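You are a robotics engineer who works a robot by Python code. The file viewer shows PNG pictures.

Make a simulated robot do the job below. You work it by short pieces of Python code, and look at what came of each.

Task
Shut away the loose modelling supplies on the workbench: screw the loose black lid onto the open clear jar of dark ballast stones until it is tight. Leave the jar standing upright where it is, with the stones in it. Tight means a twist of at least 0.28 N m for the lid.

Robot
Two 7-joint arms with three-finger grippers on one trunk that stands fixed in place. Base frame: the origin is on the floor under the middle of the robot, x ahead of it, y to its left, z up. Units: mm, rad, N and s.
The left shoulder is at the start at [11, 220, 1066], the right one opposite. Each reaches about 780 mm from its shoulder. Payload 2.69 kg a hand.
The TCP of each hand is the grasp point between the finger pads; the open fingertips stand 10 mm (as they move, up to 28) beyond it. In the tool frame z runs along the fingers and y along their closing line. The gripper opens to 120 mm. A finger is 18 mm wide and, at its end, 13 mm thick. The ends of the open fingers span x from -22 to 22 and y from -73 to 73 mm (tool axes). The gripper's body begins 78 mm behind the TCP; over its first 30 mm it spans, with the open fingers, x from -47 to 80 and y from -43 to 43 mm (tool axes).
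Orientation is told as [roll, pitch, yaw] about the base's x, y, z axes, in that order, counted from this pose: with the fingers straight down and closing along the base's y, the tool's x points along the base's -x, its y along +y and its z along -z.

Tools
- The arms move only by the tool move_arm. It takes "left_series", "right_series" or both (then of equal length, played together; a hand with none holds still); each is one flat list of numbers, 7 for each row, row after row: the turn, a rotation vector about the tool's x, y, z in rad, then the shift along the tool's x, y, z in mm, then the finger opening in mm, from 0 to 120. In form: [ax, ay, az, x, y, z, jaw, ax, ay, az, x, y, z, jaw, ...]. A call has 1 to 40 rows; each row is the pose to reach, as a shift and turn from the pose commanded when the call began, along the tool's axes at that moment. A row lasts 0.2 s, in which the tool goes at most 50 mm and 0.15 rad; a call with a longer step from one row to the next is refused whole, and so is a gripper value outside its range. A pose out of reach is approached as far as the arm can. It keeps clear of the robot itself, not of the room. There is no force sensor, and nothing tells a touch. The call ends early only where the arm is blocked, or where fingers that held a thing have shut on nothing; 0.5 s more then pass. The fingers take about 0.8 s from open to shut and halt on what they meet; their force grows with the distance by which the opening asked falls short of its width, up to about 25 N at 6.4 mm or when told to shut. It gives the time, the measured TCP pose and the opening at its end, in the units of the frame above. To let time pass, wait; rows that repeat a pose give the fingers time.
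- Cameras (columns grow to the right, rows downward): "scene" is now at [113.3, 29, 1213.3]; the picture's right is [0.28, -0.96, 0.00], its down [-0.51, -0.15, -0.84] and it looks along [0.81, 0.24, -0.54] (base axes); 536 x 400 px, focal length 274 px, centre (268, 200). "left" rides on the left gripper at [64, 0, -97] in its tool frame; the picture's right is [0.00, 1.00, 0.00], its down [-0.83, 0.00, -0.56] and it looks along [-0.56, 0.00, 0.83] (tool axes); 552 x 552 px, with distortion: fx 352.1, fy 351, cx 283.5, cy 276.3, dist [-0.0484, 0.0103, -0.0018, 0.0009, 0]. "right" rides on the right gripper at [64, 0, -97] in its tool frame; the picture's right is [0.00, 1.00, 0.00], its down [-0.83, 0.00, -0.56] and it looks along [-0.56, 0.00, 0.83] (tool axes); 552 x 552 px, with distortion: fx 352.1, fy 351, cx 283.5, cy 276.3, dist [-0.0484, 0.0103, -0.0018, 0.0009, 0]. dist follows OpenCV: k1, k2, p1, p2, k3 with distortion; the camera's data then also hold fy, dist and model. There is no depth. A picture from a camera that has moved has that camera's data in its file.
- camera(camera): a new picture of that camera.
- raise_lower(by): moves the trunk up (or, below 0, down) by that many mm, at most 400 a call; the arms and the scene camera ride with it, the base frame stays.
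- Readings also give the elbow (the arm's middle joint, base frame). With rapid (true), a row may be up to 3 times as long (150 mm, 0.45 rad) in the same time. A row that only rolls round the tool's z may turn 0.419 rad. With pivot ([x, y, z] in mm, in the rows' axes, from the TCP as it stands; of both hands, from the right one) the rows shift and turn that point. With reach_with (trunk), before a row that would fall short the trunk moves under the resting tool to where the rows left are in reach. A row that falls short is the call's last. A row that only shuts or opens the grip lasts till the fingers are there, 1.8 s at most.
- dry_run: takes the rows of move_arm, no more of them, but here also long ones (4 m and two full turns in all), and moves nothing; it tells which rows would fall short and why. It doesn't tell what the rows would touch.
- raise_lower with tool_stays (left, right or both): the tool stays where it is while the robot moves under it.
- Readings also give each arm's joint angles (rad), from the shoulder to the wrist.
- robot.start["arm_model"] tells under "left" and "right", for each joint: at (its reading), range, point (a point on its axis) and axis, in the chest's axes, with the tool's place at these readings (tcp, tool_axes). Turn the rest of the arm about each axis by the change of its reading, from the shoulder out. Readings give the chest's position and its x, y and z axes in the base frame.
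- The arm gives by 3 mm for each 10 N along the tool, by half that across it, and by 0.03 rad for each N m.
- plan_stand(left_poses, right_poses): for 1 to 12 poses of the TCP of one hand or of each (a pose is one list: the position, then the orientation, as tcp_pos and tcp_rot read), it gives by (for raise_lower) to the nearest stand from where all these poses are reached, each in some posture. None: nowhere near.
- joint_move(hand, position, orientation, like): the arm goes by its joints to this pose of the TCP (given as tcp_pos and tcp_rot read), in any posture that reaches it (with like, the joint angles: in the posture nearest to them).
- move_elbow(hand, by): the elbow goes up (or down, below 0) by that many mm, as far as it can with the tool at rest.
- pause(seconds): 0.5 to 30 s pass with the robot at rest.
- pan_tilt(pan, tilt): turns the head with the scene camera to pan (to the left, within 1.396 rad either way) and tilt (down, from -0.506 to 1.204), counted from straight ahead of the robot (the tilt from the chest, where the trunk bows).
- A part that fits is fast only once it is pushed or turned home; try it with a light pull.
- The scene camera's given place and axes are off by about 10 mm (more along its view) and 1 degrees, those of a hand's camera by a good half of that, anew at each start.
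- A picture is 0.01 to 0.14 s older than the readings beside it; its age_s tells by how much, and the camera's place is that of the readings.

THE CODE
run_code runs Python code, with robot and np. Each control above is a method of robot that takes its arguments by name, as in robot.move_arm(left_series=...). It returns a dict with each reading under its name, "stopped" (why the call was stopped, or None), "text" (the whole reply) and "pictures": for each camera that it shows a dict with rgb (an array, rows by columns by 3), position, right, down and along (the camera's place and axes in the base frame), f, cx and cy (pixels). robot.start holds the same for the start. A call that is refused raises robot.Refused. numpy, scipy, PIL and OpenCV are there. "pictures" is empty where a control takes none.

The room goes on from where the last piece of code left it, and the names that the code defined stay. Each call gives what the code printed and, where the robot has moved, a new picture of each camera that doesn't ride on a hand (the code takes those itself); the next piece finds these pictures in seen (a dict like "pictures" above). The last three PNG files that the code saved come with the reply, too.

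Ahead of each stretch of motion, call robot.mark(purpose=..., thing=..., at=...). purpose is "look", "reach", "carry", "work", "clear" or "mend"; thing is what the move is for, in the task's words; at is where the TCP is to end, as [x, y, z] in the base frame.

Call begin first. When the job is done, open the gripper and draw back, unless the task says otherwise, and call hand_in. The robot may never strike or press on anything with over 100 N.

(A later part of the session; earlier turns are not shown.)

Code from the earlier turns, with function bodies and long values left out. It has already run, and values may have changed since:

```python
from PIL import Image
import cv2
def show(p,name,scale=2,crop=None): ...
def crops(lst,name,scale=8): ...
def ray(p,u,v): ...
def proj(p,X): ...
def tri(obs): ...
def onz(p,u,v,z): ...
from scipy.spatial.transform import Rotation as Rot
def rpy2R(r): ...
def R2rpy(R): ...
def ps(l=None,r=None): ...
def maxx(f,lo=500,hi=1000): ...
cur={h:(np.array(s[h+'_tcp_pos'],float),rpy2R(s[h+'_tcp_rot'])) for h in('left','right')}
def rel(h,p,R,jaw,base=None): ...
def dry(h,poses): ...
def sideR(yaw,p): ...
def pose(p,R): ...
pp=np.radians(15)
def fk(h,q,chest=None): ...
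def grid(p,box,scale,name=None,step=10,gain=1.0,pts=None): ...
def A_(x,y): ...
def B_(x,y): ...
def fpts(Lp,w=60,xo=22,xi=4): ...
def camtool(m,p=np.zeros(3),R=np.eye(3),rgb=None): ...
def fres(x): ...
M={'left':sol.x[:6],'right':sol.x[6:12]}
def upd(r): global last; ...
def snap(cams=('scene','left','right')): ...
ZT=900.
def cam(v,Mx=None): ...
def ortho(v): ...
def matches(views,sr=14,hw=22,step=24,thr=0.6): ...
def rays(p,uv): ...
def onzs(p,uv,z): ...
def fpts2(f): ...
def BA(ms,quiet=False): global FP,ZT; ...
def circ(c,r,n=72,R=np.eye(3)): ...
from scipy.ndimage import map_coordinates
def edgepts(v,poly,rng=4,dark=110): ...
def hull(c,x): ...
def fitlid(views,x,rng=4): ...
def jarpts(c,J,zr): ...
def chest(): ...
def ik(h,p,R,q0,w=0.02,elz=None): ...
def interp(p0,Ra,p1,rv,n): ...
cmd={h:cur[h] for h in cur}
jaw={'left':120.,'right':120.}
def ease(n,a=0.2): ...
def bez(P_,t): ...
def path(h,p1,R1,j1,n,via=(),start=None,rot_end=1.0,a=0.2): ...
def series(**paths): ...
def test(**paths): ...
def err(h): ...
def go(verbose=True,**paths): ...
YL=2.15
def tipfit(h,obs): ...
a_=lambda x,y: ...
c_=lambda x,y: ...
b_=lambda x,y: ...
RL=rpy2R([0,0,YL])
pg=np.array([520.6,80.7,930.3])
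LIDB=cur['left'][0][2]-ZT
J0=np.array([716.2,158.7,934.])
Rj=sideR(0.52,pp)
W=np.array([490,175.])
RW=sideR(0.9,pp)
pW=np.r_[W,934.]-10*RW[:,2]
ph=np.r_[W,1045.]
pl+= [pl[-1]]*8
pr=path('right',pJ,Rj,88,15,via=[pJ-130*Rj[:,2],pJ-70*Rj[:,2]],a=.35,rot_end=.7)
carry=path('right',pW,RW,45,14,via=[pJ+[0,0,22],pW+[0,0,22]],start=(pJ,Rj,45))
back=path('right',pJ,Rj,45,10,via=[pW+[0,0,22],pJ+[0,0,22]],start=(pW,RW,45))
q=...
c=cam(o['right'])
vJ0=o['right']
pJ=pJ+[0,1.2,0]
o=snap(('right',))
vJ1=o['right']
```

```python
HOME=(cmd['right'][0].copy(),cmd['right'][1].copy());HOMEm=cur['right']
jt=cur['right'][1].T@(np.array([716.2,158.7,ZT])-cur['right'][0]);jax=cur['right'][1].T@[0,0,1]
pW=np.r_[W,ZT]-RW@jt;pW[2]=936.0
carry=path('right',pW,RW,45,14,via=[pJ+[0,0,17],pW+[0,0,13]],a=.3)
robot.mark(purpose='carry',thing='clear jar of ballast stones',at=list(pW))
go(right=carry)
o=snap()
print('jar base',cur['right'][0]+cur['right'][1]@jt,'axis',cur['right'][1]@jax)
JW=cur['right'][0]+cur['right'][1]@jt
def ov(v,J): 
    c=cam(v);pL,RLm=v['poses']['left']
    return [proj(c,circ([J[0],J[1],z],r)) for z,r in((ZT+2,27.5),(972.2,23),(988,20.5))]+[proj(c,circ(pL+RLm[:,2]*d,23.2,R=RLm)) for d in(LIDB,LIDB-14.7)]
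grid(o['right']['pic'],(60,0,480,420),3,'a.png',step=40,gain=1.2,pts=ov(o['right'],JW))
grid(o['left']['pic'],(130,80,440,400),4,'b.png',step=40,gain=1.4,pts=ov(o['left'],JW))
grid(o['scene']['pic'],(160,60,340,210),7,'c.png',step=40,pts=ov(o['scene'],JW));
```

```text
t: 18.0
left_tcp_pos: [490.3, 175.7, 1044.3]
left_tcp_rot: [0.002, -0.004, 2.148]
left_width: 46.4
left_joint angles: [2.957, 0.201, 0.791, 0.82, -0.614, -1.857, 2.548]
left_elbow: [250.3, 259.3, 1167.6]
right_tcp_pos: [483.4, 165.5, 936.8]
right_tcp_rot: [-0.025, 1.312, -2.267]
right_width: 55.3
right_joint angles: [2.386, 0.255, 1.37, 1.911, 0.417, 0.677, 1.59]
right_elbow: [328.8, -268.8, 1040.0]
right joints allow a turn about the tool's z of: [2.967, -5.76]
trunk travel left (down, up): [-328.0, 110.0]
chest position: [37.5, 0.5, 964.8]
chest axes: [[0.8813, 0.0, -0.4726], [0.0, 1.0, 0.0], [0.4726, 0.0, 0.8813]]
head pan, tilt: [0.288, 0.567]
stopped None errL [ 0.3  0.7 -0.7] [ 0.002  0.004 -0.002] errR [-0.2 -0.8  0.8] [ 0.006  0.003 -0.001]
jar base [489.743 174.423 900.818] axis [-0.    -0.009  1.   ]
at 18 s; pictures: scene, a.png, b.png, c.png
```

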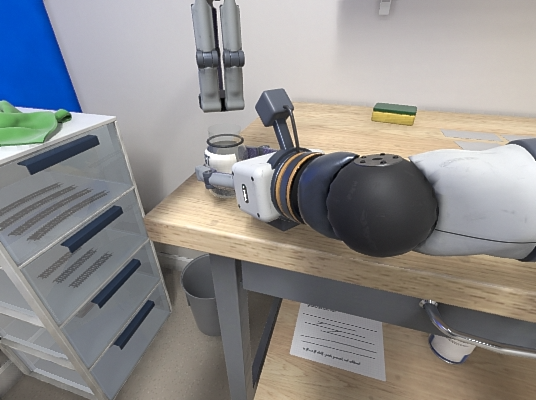

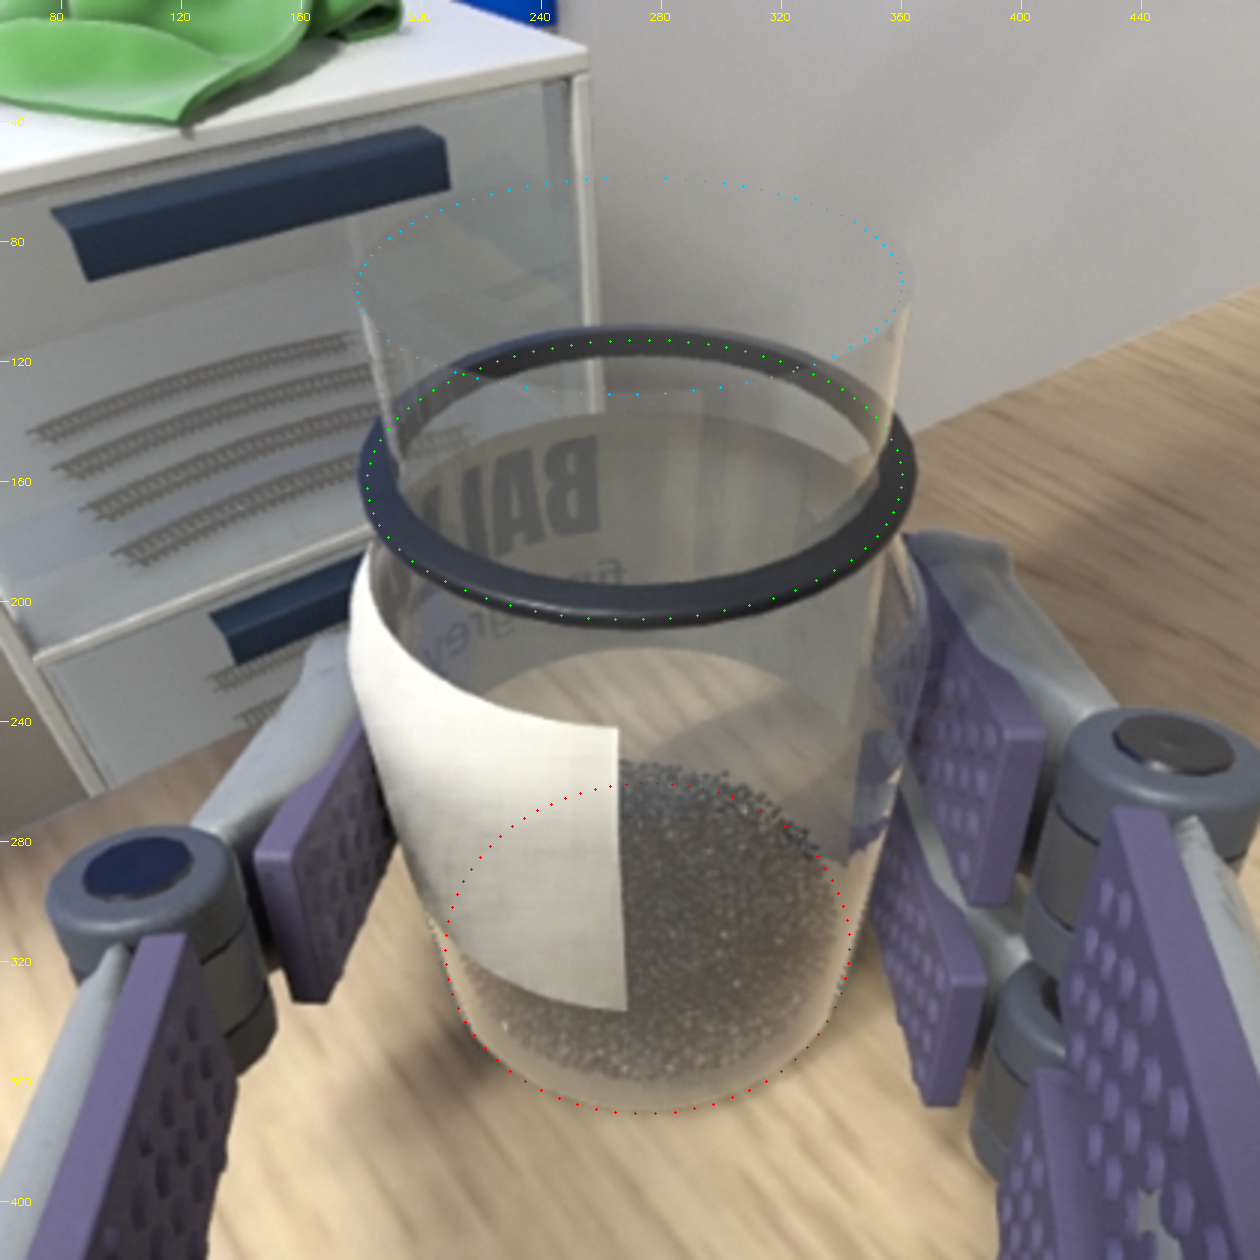

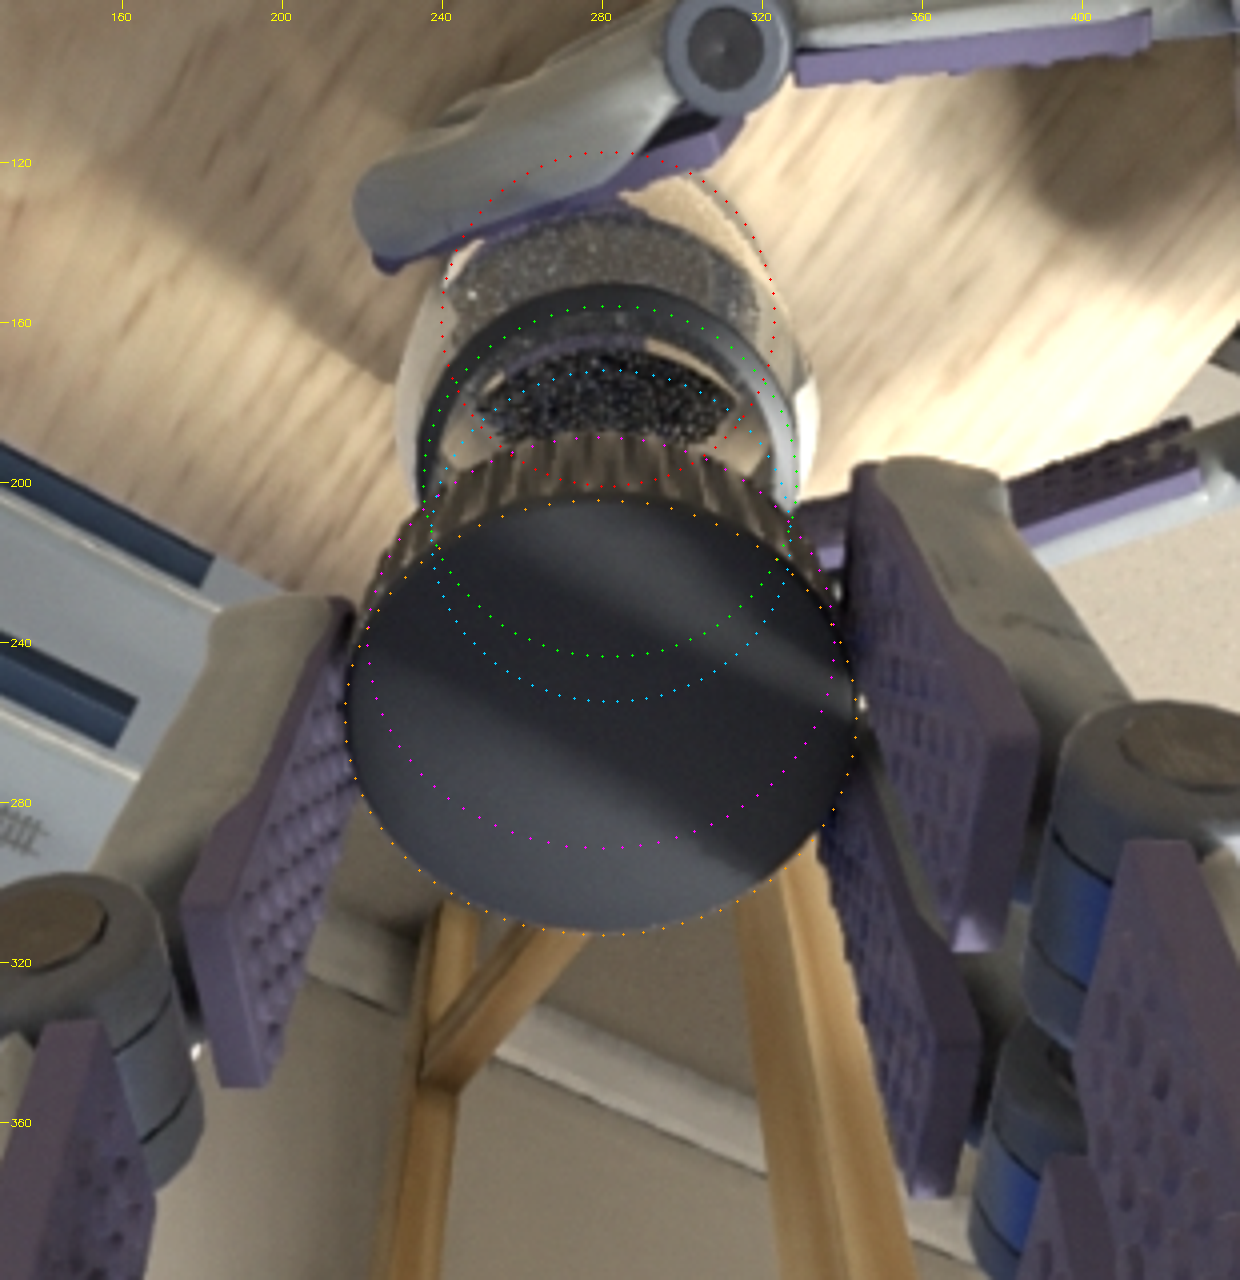

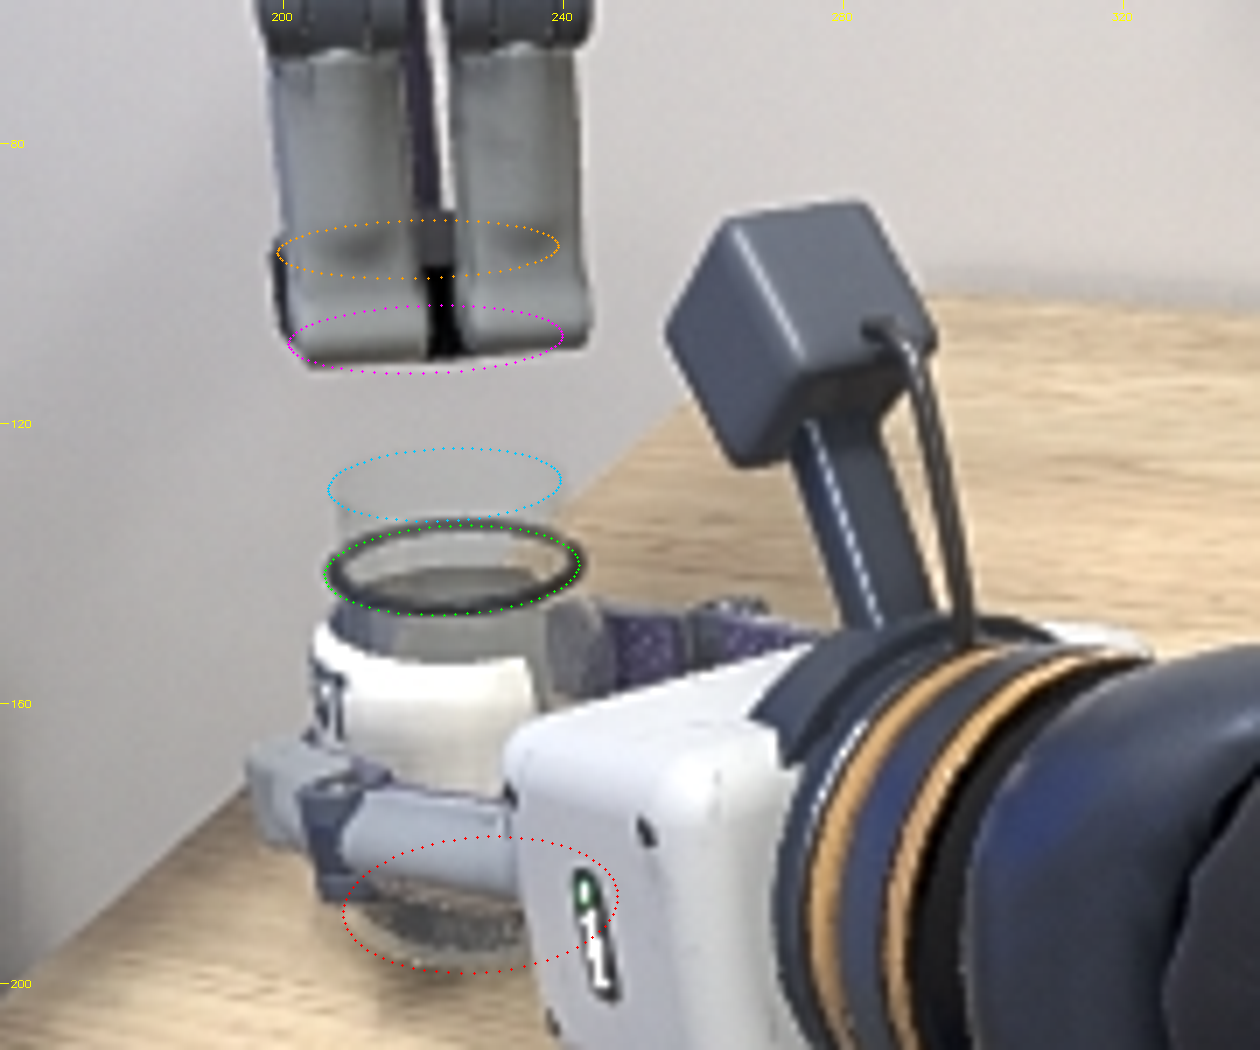

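```python
RL2=Rot.from_rotvec([-0.002,-0.004,0]).as_matrix()@rpy2R([0,0,YL+0.2])
RW2=Rot.from_rotvec([-0.006,0,0]).as_matrix()@RW;pW2=pW+[0,0,-0.9]
C=np.array([490.5,172.9])
robot.mark(purpose='carry',thing='black lid',at=[C[0],C[1],1009])
go(left=path('left',np.r_[C,1022],RL2,36,3,a=.5),right=path('right',pW2,RW2,45,3,a=.5))
o=snap();JW=cur['right'][0]+cur['right'][1]@(jt+80*jax);print(JW,cur['right'][1]@jax)
def three(o):
    grid(o['right']['pic'],(60,0,480,300),3,'a.png',step=40,gain=1.3,pts=ov(o['right'],JW))
    grid(o['left']['pic'],(130,80,440,400),3,'b.png',step=40,gain=1.4,pts=ov(o['left'],JW))
    grid(o['scene']['pic'],(170,80,300,180),8,'c.png',step=40,pts=ov(o['scene'],JW))
three(o)
```

```text
t: 19.3
left_tcp_pos: [489.7, 174.9, 1023.4]
left_tcp_rot: [-0.002, -0.001, 2.347]
left_width: 46.4
left_joint angles: [2.958, 0.257, 0.82, 0.965, -0.649, -1.77, 2.81]
left_elbow: [250.2, 274.0, 1167.3]
right_tcp_pos: [483.6, 165.2, 936.3]
right_tcp_rot: [-0.001, 1.305, -2.244]
right_width: 55.3
right_joint angles: [2.393, 0.253, 1.365, 1.911, 0.424, 0.677, 1.585]
right_elbow: [332.2, -266.1, 1045.9]
left joints allow a turn about the tool's z of: [5.934, -0.175]
right joints allow a turn about the tool's z of: [2.967, -5.76]
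trunk travel left (down, up): [-328.0, 110.0]
chest position: [37.4, 0.4, 965.0]
chest axes: [[0.8814, 0.0, -0.4723], [0.0, 1.0, 0.0001], [0.4723, 0.0, 0.8814]]
head pan, tilt: [0.288, 0.567]
stopped None errL [-0.8  2.   1.4] [ 0.004  0.003 -0.003] errR [ 0.  -1.1  1.2] [ 0.003  0.003 -0.002]
[489.893 173.837 980.238] [-0.001  0.001  1.   ]
at 19 s; pictures: scene, a.png, b.png, c.png
```

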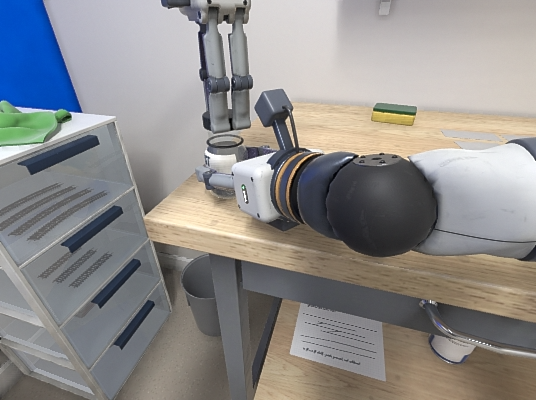

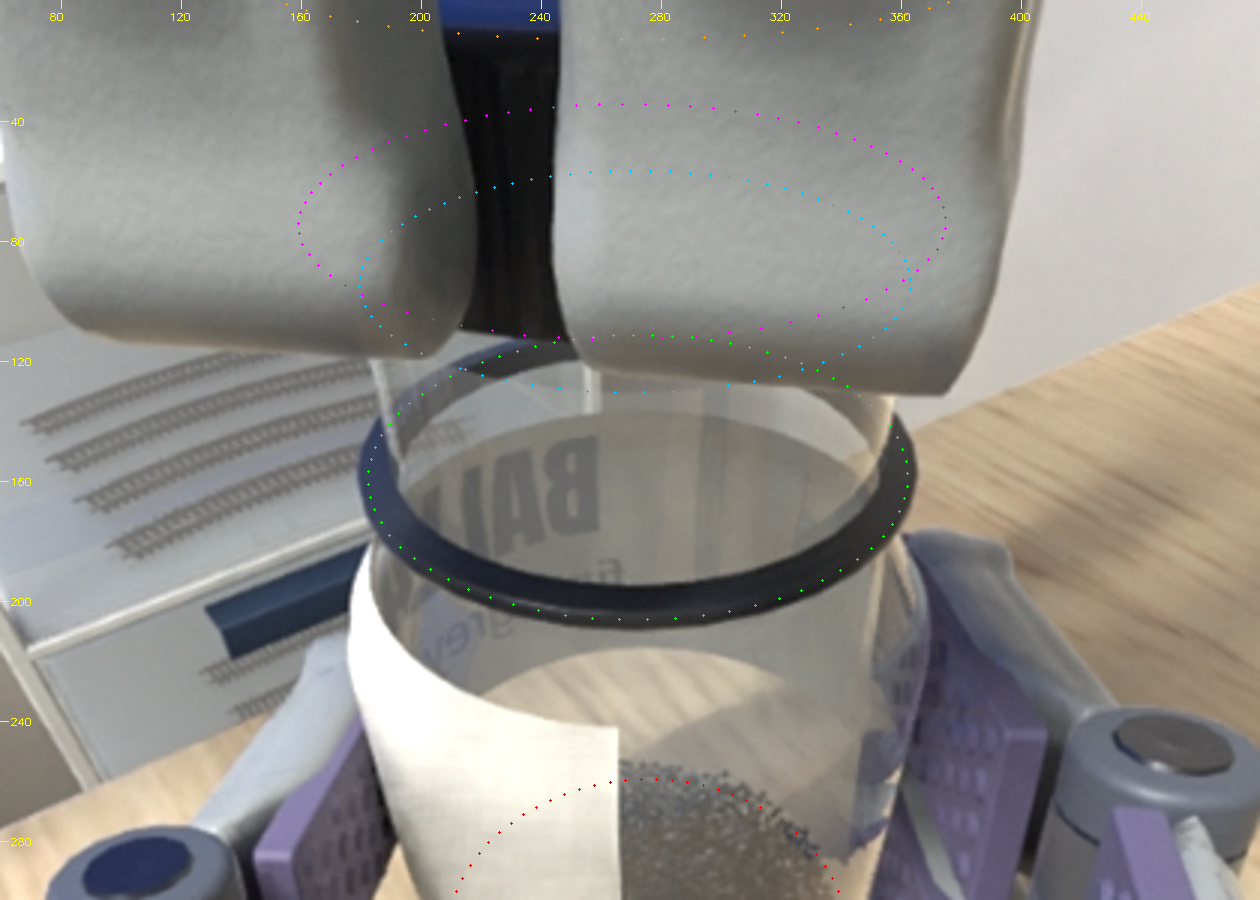

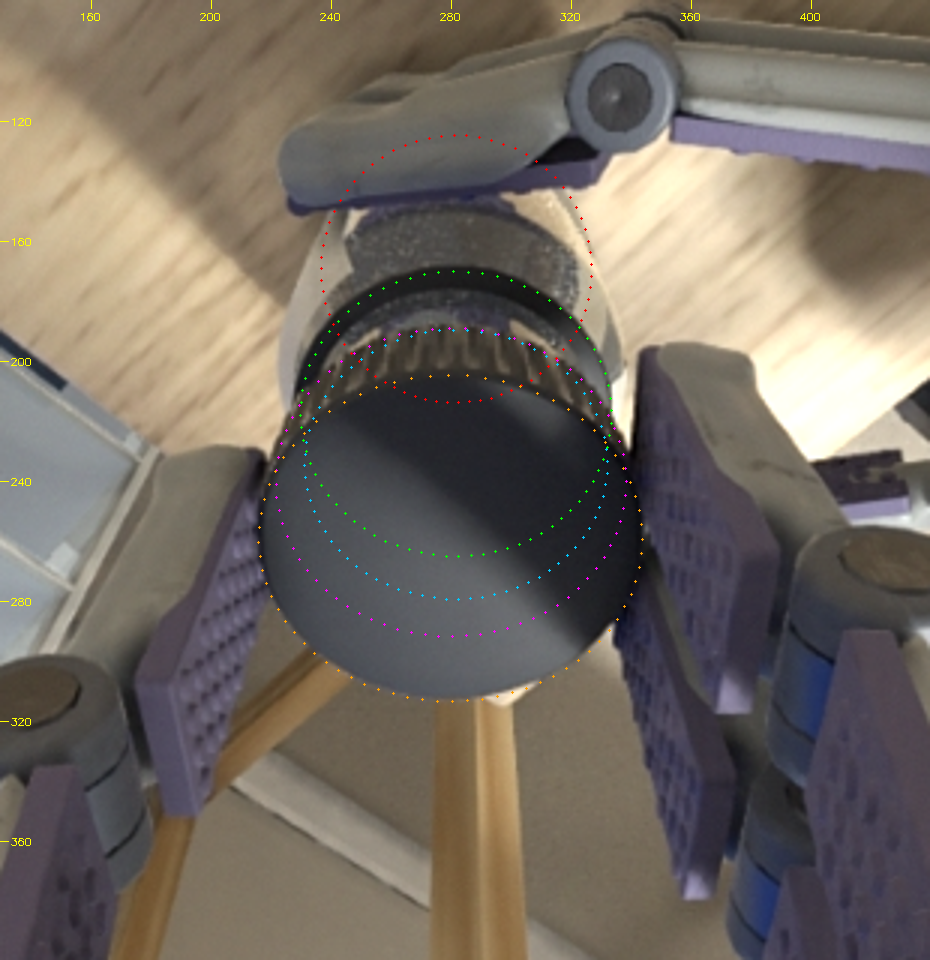

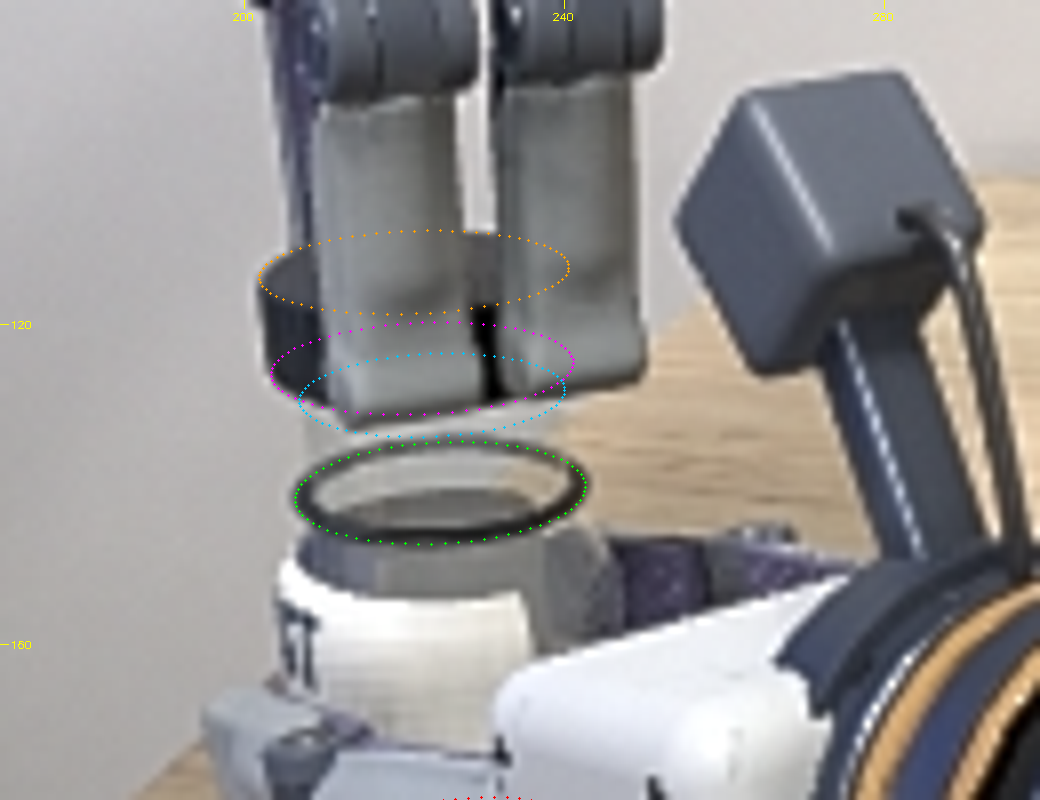

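```python
C=C+[0.3,-0.9]
go(left=[(np.r_[C,z],RL2,36) for z in(1020,1016.5,1013,1010.5,1009.5)])
o=snap();JW=cur['right'][0]+cur['right'][1]@(jt+80*jax);print(JW);three(o)
```

```text
t: 20.4
left_tcp_pos: [490.7, 172.1, 1010.0]
left_tcp_rot: [-0.001, -0.003, 2.349]
left_width: 46.4
left_joint angles: [2.955, 0.267, 0.81, 1.016, -0.649, -1.73, 2.824]
left_elbow: [250.5, 280.0, 1165.6]
right_tcp_pos: [484.9, 163.6, 936.4]
right_tcp_rot: [-0.006, 1.307, -2.249]
right_width: 55.3
right_joint angles: [2.391, 0.255, 1.365, 1.911, 0.422, 0.677, 1.587]
right_elbow: [329.3, -268.0, 1043.3]
left joints allow a turn about the tool's z of: [5.934, -0.175]
trunk travel left (down, up): [-328.0, 110.0]
chest position: [37.4, 0.5, 964.9]
chest axes: [[0.8814, 0.0, -0.4724], [0.0, 1.0, 0.0], [0.4724, 0.0, 0.8814]]
head pan, tilt: [0.288, 0.567]
stopped None errL [-0.1  0.1  0.5] [ 0.005  0.005 -0.001] errR [ 1.3 -2.7  1.3] [ 0.005  0.003 -0.002]
[491.185 172.132 980.36 ]
at 21 s; pictures: scene, a.png, b.png, c.png
```

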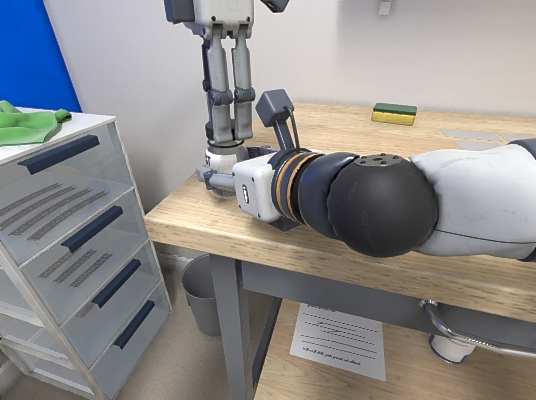

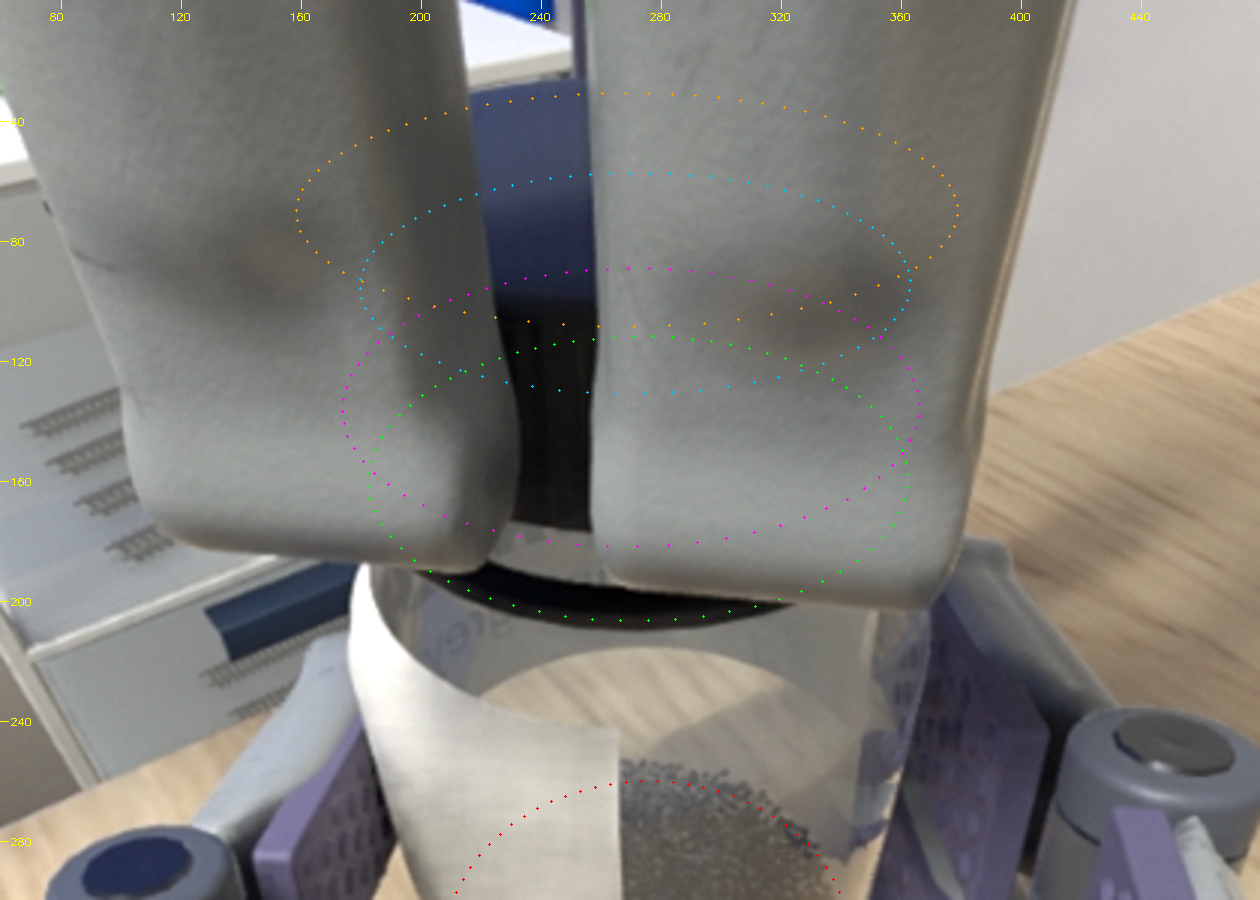

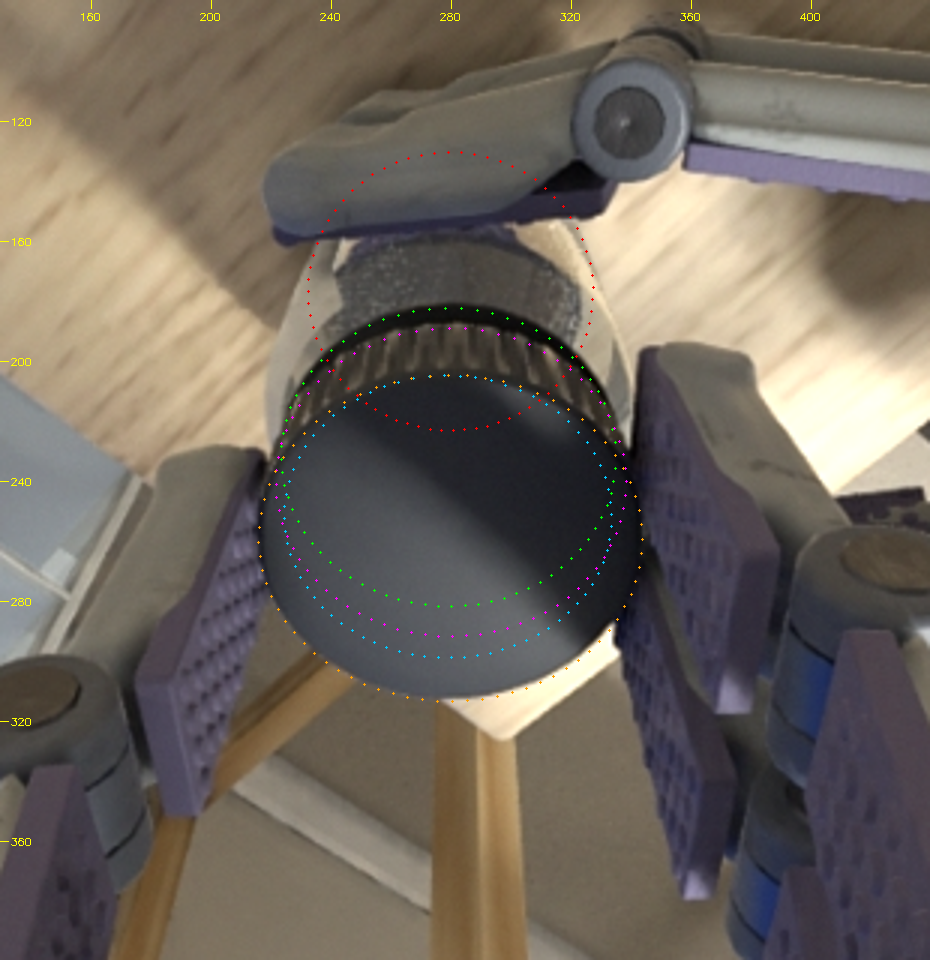

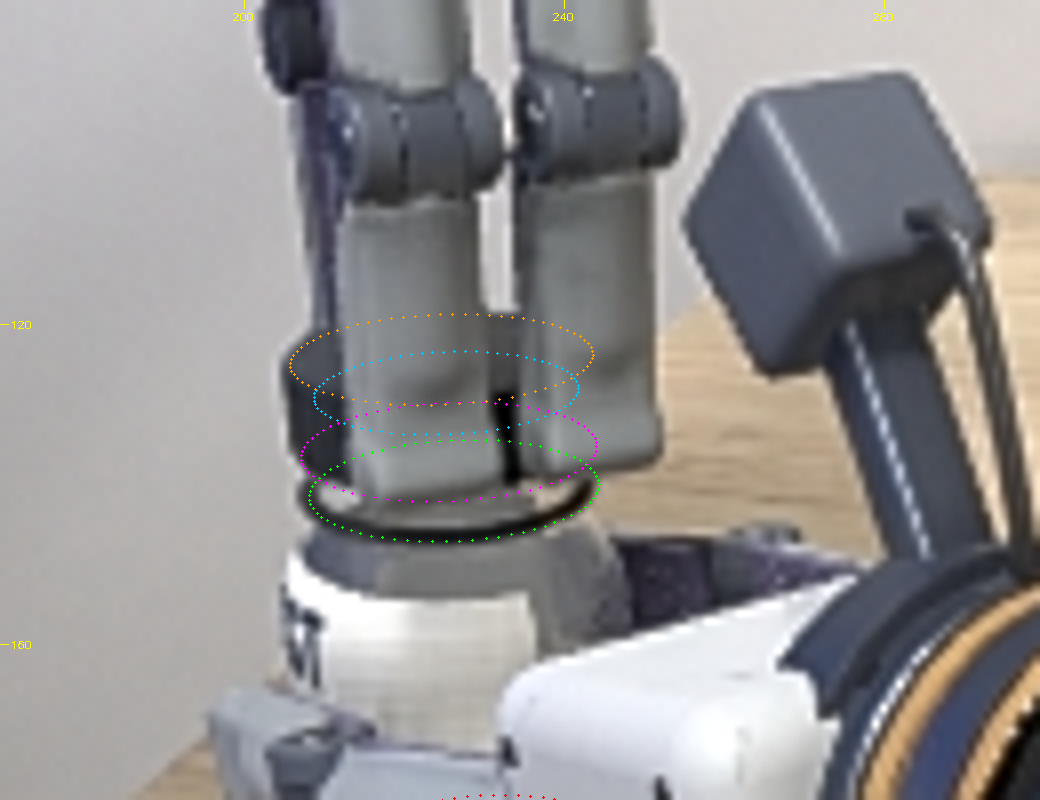

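```python
ref=o;TH=0.
def RLt(th): return Rot.from_rotvec([-0.002,-0.004,0]).as_matrix()@rpy2R([0,0,YL+0.2-th])
def turn(th1,z1,step=0.25,pre=()):
    global TH
    n=int(np.ceil(abs(th1-TH)/step))+1;z0=pre[-1][0][2] if pre else cmd['left'][0][2]
    pa=list(pre)+[(np.r_[C,z0+(z1-z0)*t],RLt(TH+(th1-TH)*t),jaw['left']) for t in ease(n,.2)]
    r=go(left=pa);TH=th1;return r
robot.mark(purpose='work',thing='black lid',at=[C[0],C[1],1005])
pre=[(np.r_[C,1007.0],RL2,36)]
try: turn(1.6,1007.0,pre=pre)
except robot.Refused as e: print('REF',e)
o=snap();JW=np.array([490.1,173.3]);three(o)
```

```text
t: 22.8
left_tcp_pos: [490.1, 171.3, 1008.0]
left_tcp_rot: [0.002, -0.002, 0.756]
left_width: 46.4
left_joint angles: [2.85, 0.344, 1.08, 1.021, -0.862, -1.819, 1.337]
left_elbow: [264.8, 294.5, 1146.6]
right_tcp_pos: [484.5, 163.7, 936.3]
right_tcp_rot: [0.007, 1.303, -2.239]
right_width: 55.3
right_joint angles: [2.398, 0.253, 1.363, 1.911, 0.431, 0.679, 1.583]
right_elbow: [329.3, -263.8, 1045.0]
left joints allow a turn about the tool's z of: [4.363, -1.745]
trunk travel left (down, up): [-328.0, 110.0]
chest position: [38.0, -1.5, 964.7]
chest axes: [[0.881, 0.0, -0.4732], [0.0, 1.0, 0.0001], [0.4732, -0.0001, 0.881]]
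head pan, tilt: [0.288, 0.567]
stopped None errL [-0.7 -0.7  1. ] [0.005 0.004 0.006] errR [ 0.9 -2.6  1.2] [ 0.     0.002 -0.004]
at 23 s; pictures: scene, a.png, b.png, c.png
```

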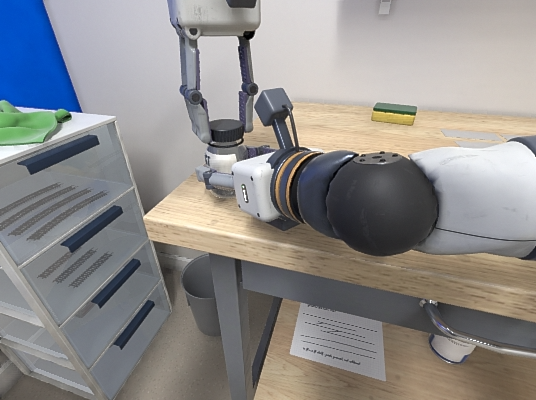

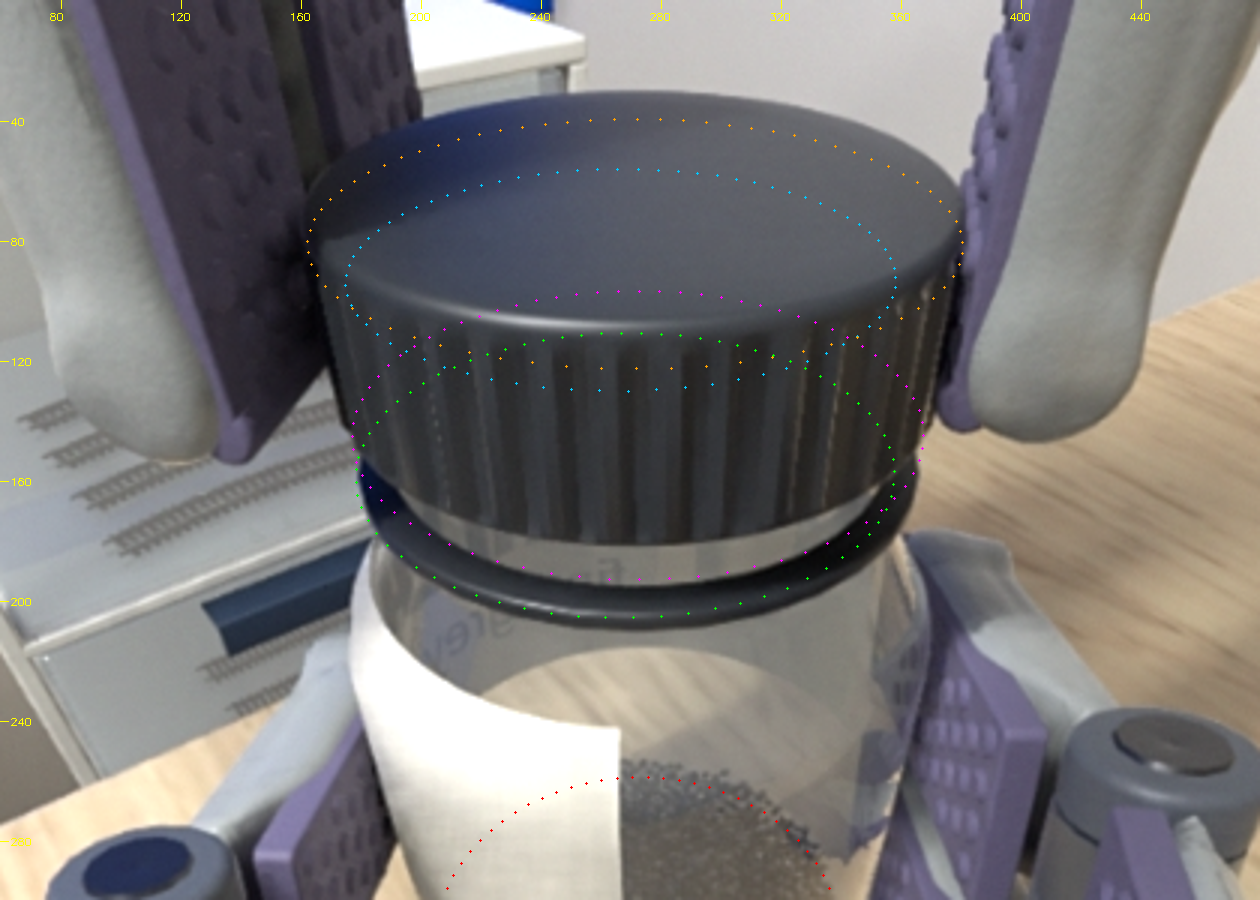

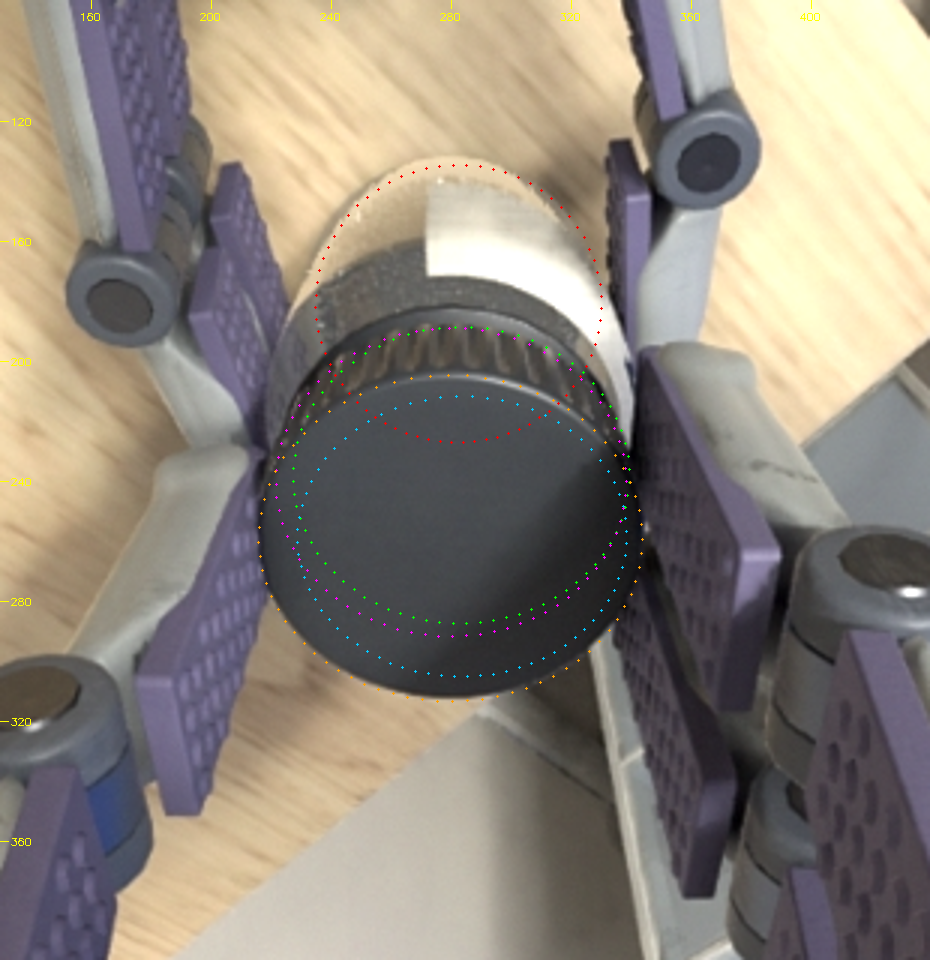

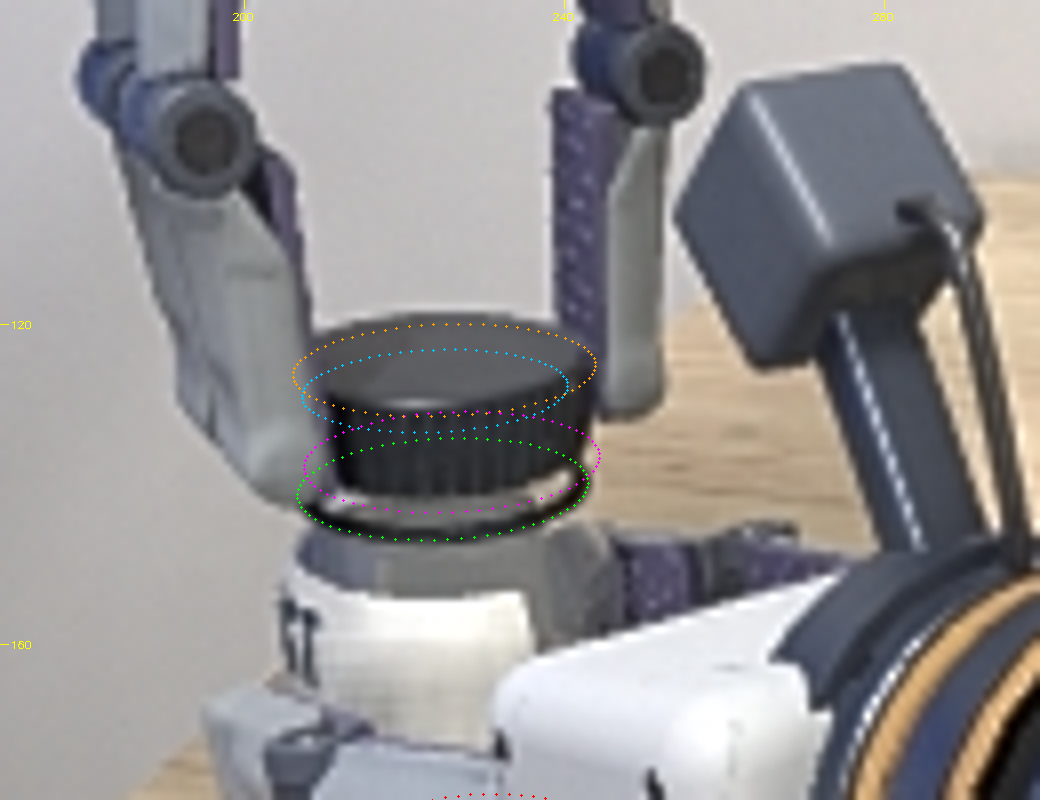

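```python
HIST=[(0,ref),(1.6,o)]
def gray(v): return v['rgb'].astype(np.float32).mean(2)
def shift(a,b,box,sr=14):
    x0,y0,x1,y1=box;c=cv2.matchTemplate(gray(b)[y0-sr:y1+sr,x0-sr:x1+sr],gray(a)[y0:y1,x0:x1],cv2.TM_CCOEFF_NORMED)
    k,l=np.unravel_index(c.argmax(),c.shape);k=min(max(k,1),2*sr-1);l=min(max(l,1),2*sr-1)
    return np.array([l-sr+.5*(c[k,l-1]-c[k,l+1])/(c[k,l-1]-2*c[k,l]+c[k,l+1]),k-sr+.5*(c[k-1,l]-c[k+1,l])/(c[k-1,l]-2*c[k,l]+c[k+1,l]),c.max()]).round(2)
def knurl(v):
    a=np.radians(np.arange(-30,30,.25));X=np.concatenate([np.c_[23.2*np.cos(a),23.2*np.sin(a),0*a+z] for z in(21,23,25,27)])
    uv=proj(camtool(M['left']),X);g=map_coordinates(gray(v),[uv[:,1],uv[:,0]],order=1).reshape(4,-1).mean(0);return g-g.mean()
def meas(o):
    g=gray(o['right']);pr=g[165:205,262:282].mean(1);d=np.gradient(pr)
    print('lid edge row',165+d.argmax(),round(float(d.max()),1),'| label',shift(ref['right'],o['right'],(245,228,285,300)),'| bg',shift(ref['right'],o['right'],(16,110,75,215)))
def strip():
    Image.fromarray(np.vstack([np.hstack([grid(o['left']['pic'],(200,150,360,230),4,step=20,gain=1.8),grid(o['right']['pic'],(190,170,350,250),4,step=20,gain=1.5)]) for _,o in HIST[-4:]])).save('b.png')
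turn(4.75,1005.0,step=.3)
o=snap();HIST.append((TH,o))
for t,x in HIST: print(t,end=' ');meas(x)
grid(o['right']['pic'],(0,0,480,360),3,'a.png',step=40,gain=1.3);strip()
```

```text
t: 25.6
left_tcp_pos: [490.6, 173.3, 1006.6]
left_tcp_rot: [0.004, -0.001, -2.378]
left_width: 46.4
left_joint angles: [2.691, 0.401, 1.433, 1.037, -1.115, -1.951, -1.696]
left_elbow: [284.4, 310.1, 1112.2]
right_tcp_pos: [484.7, 163.9, 936.3]
right_tcp_rot: [-0.002, 1.304, -2.254]
right_width: 55.3
right_joint angles: [2.398, 0.25, 1.367, 1.913, 0.431, 0.695, 1.588]
right_elbow: [331.6, -263.5, 1045.6]
left joints allow a turn about the tool's z of: [1.222, -4.887]
trunk travel left (down, up): [-328.0, 110.0]
chest position: [38.1, -1.4, 964.5]
chest axes: [[0.8808, 0.0, -0.4735], [0.0, 1.0, 0.0], [0.4735, 0.0, 0.8808]]
head pan, tilt: [0.288, 0.567]
stopped None errL [-0.2  1.3  1.6] [-0.002  0.002  0.022] errR [ 1.1 -2.4  1.2] [ 0.002  0.004 -0.011]
0 lid edge row 204 4.6 | label [0. 0. 1.] | bg [-0. -0.  1.]
1.6 lid edge row 181 23.8 | label [ 0.02 -3.13  0.93] | bg [-1.08 -1.89  0.99]
4.75 lid edge row 190 23.6 | label [ 0.01 -6.66  0.93] | bg [-4.99 -0.95  0.97]
at 26 s; pictures: scene, a.png, b.png
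```

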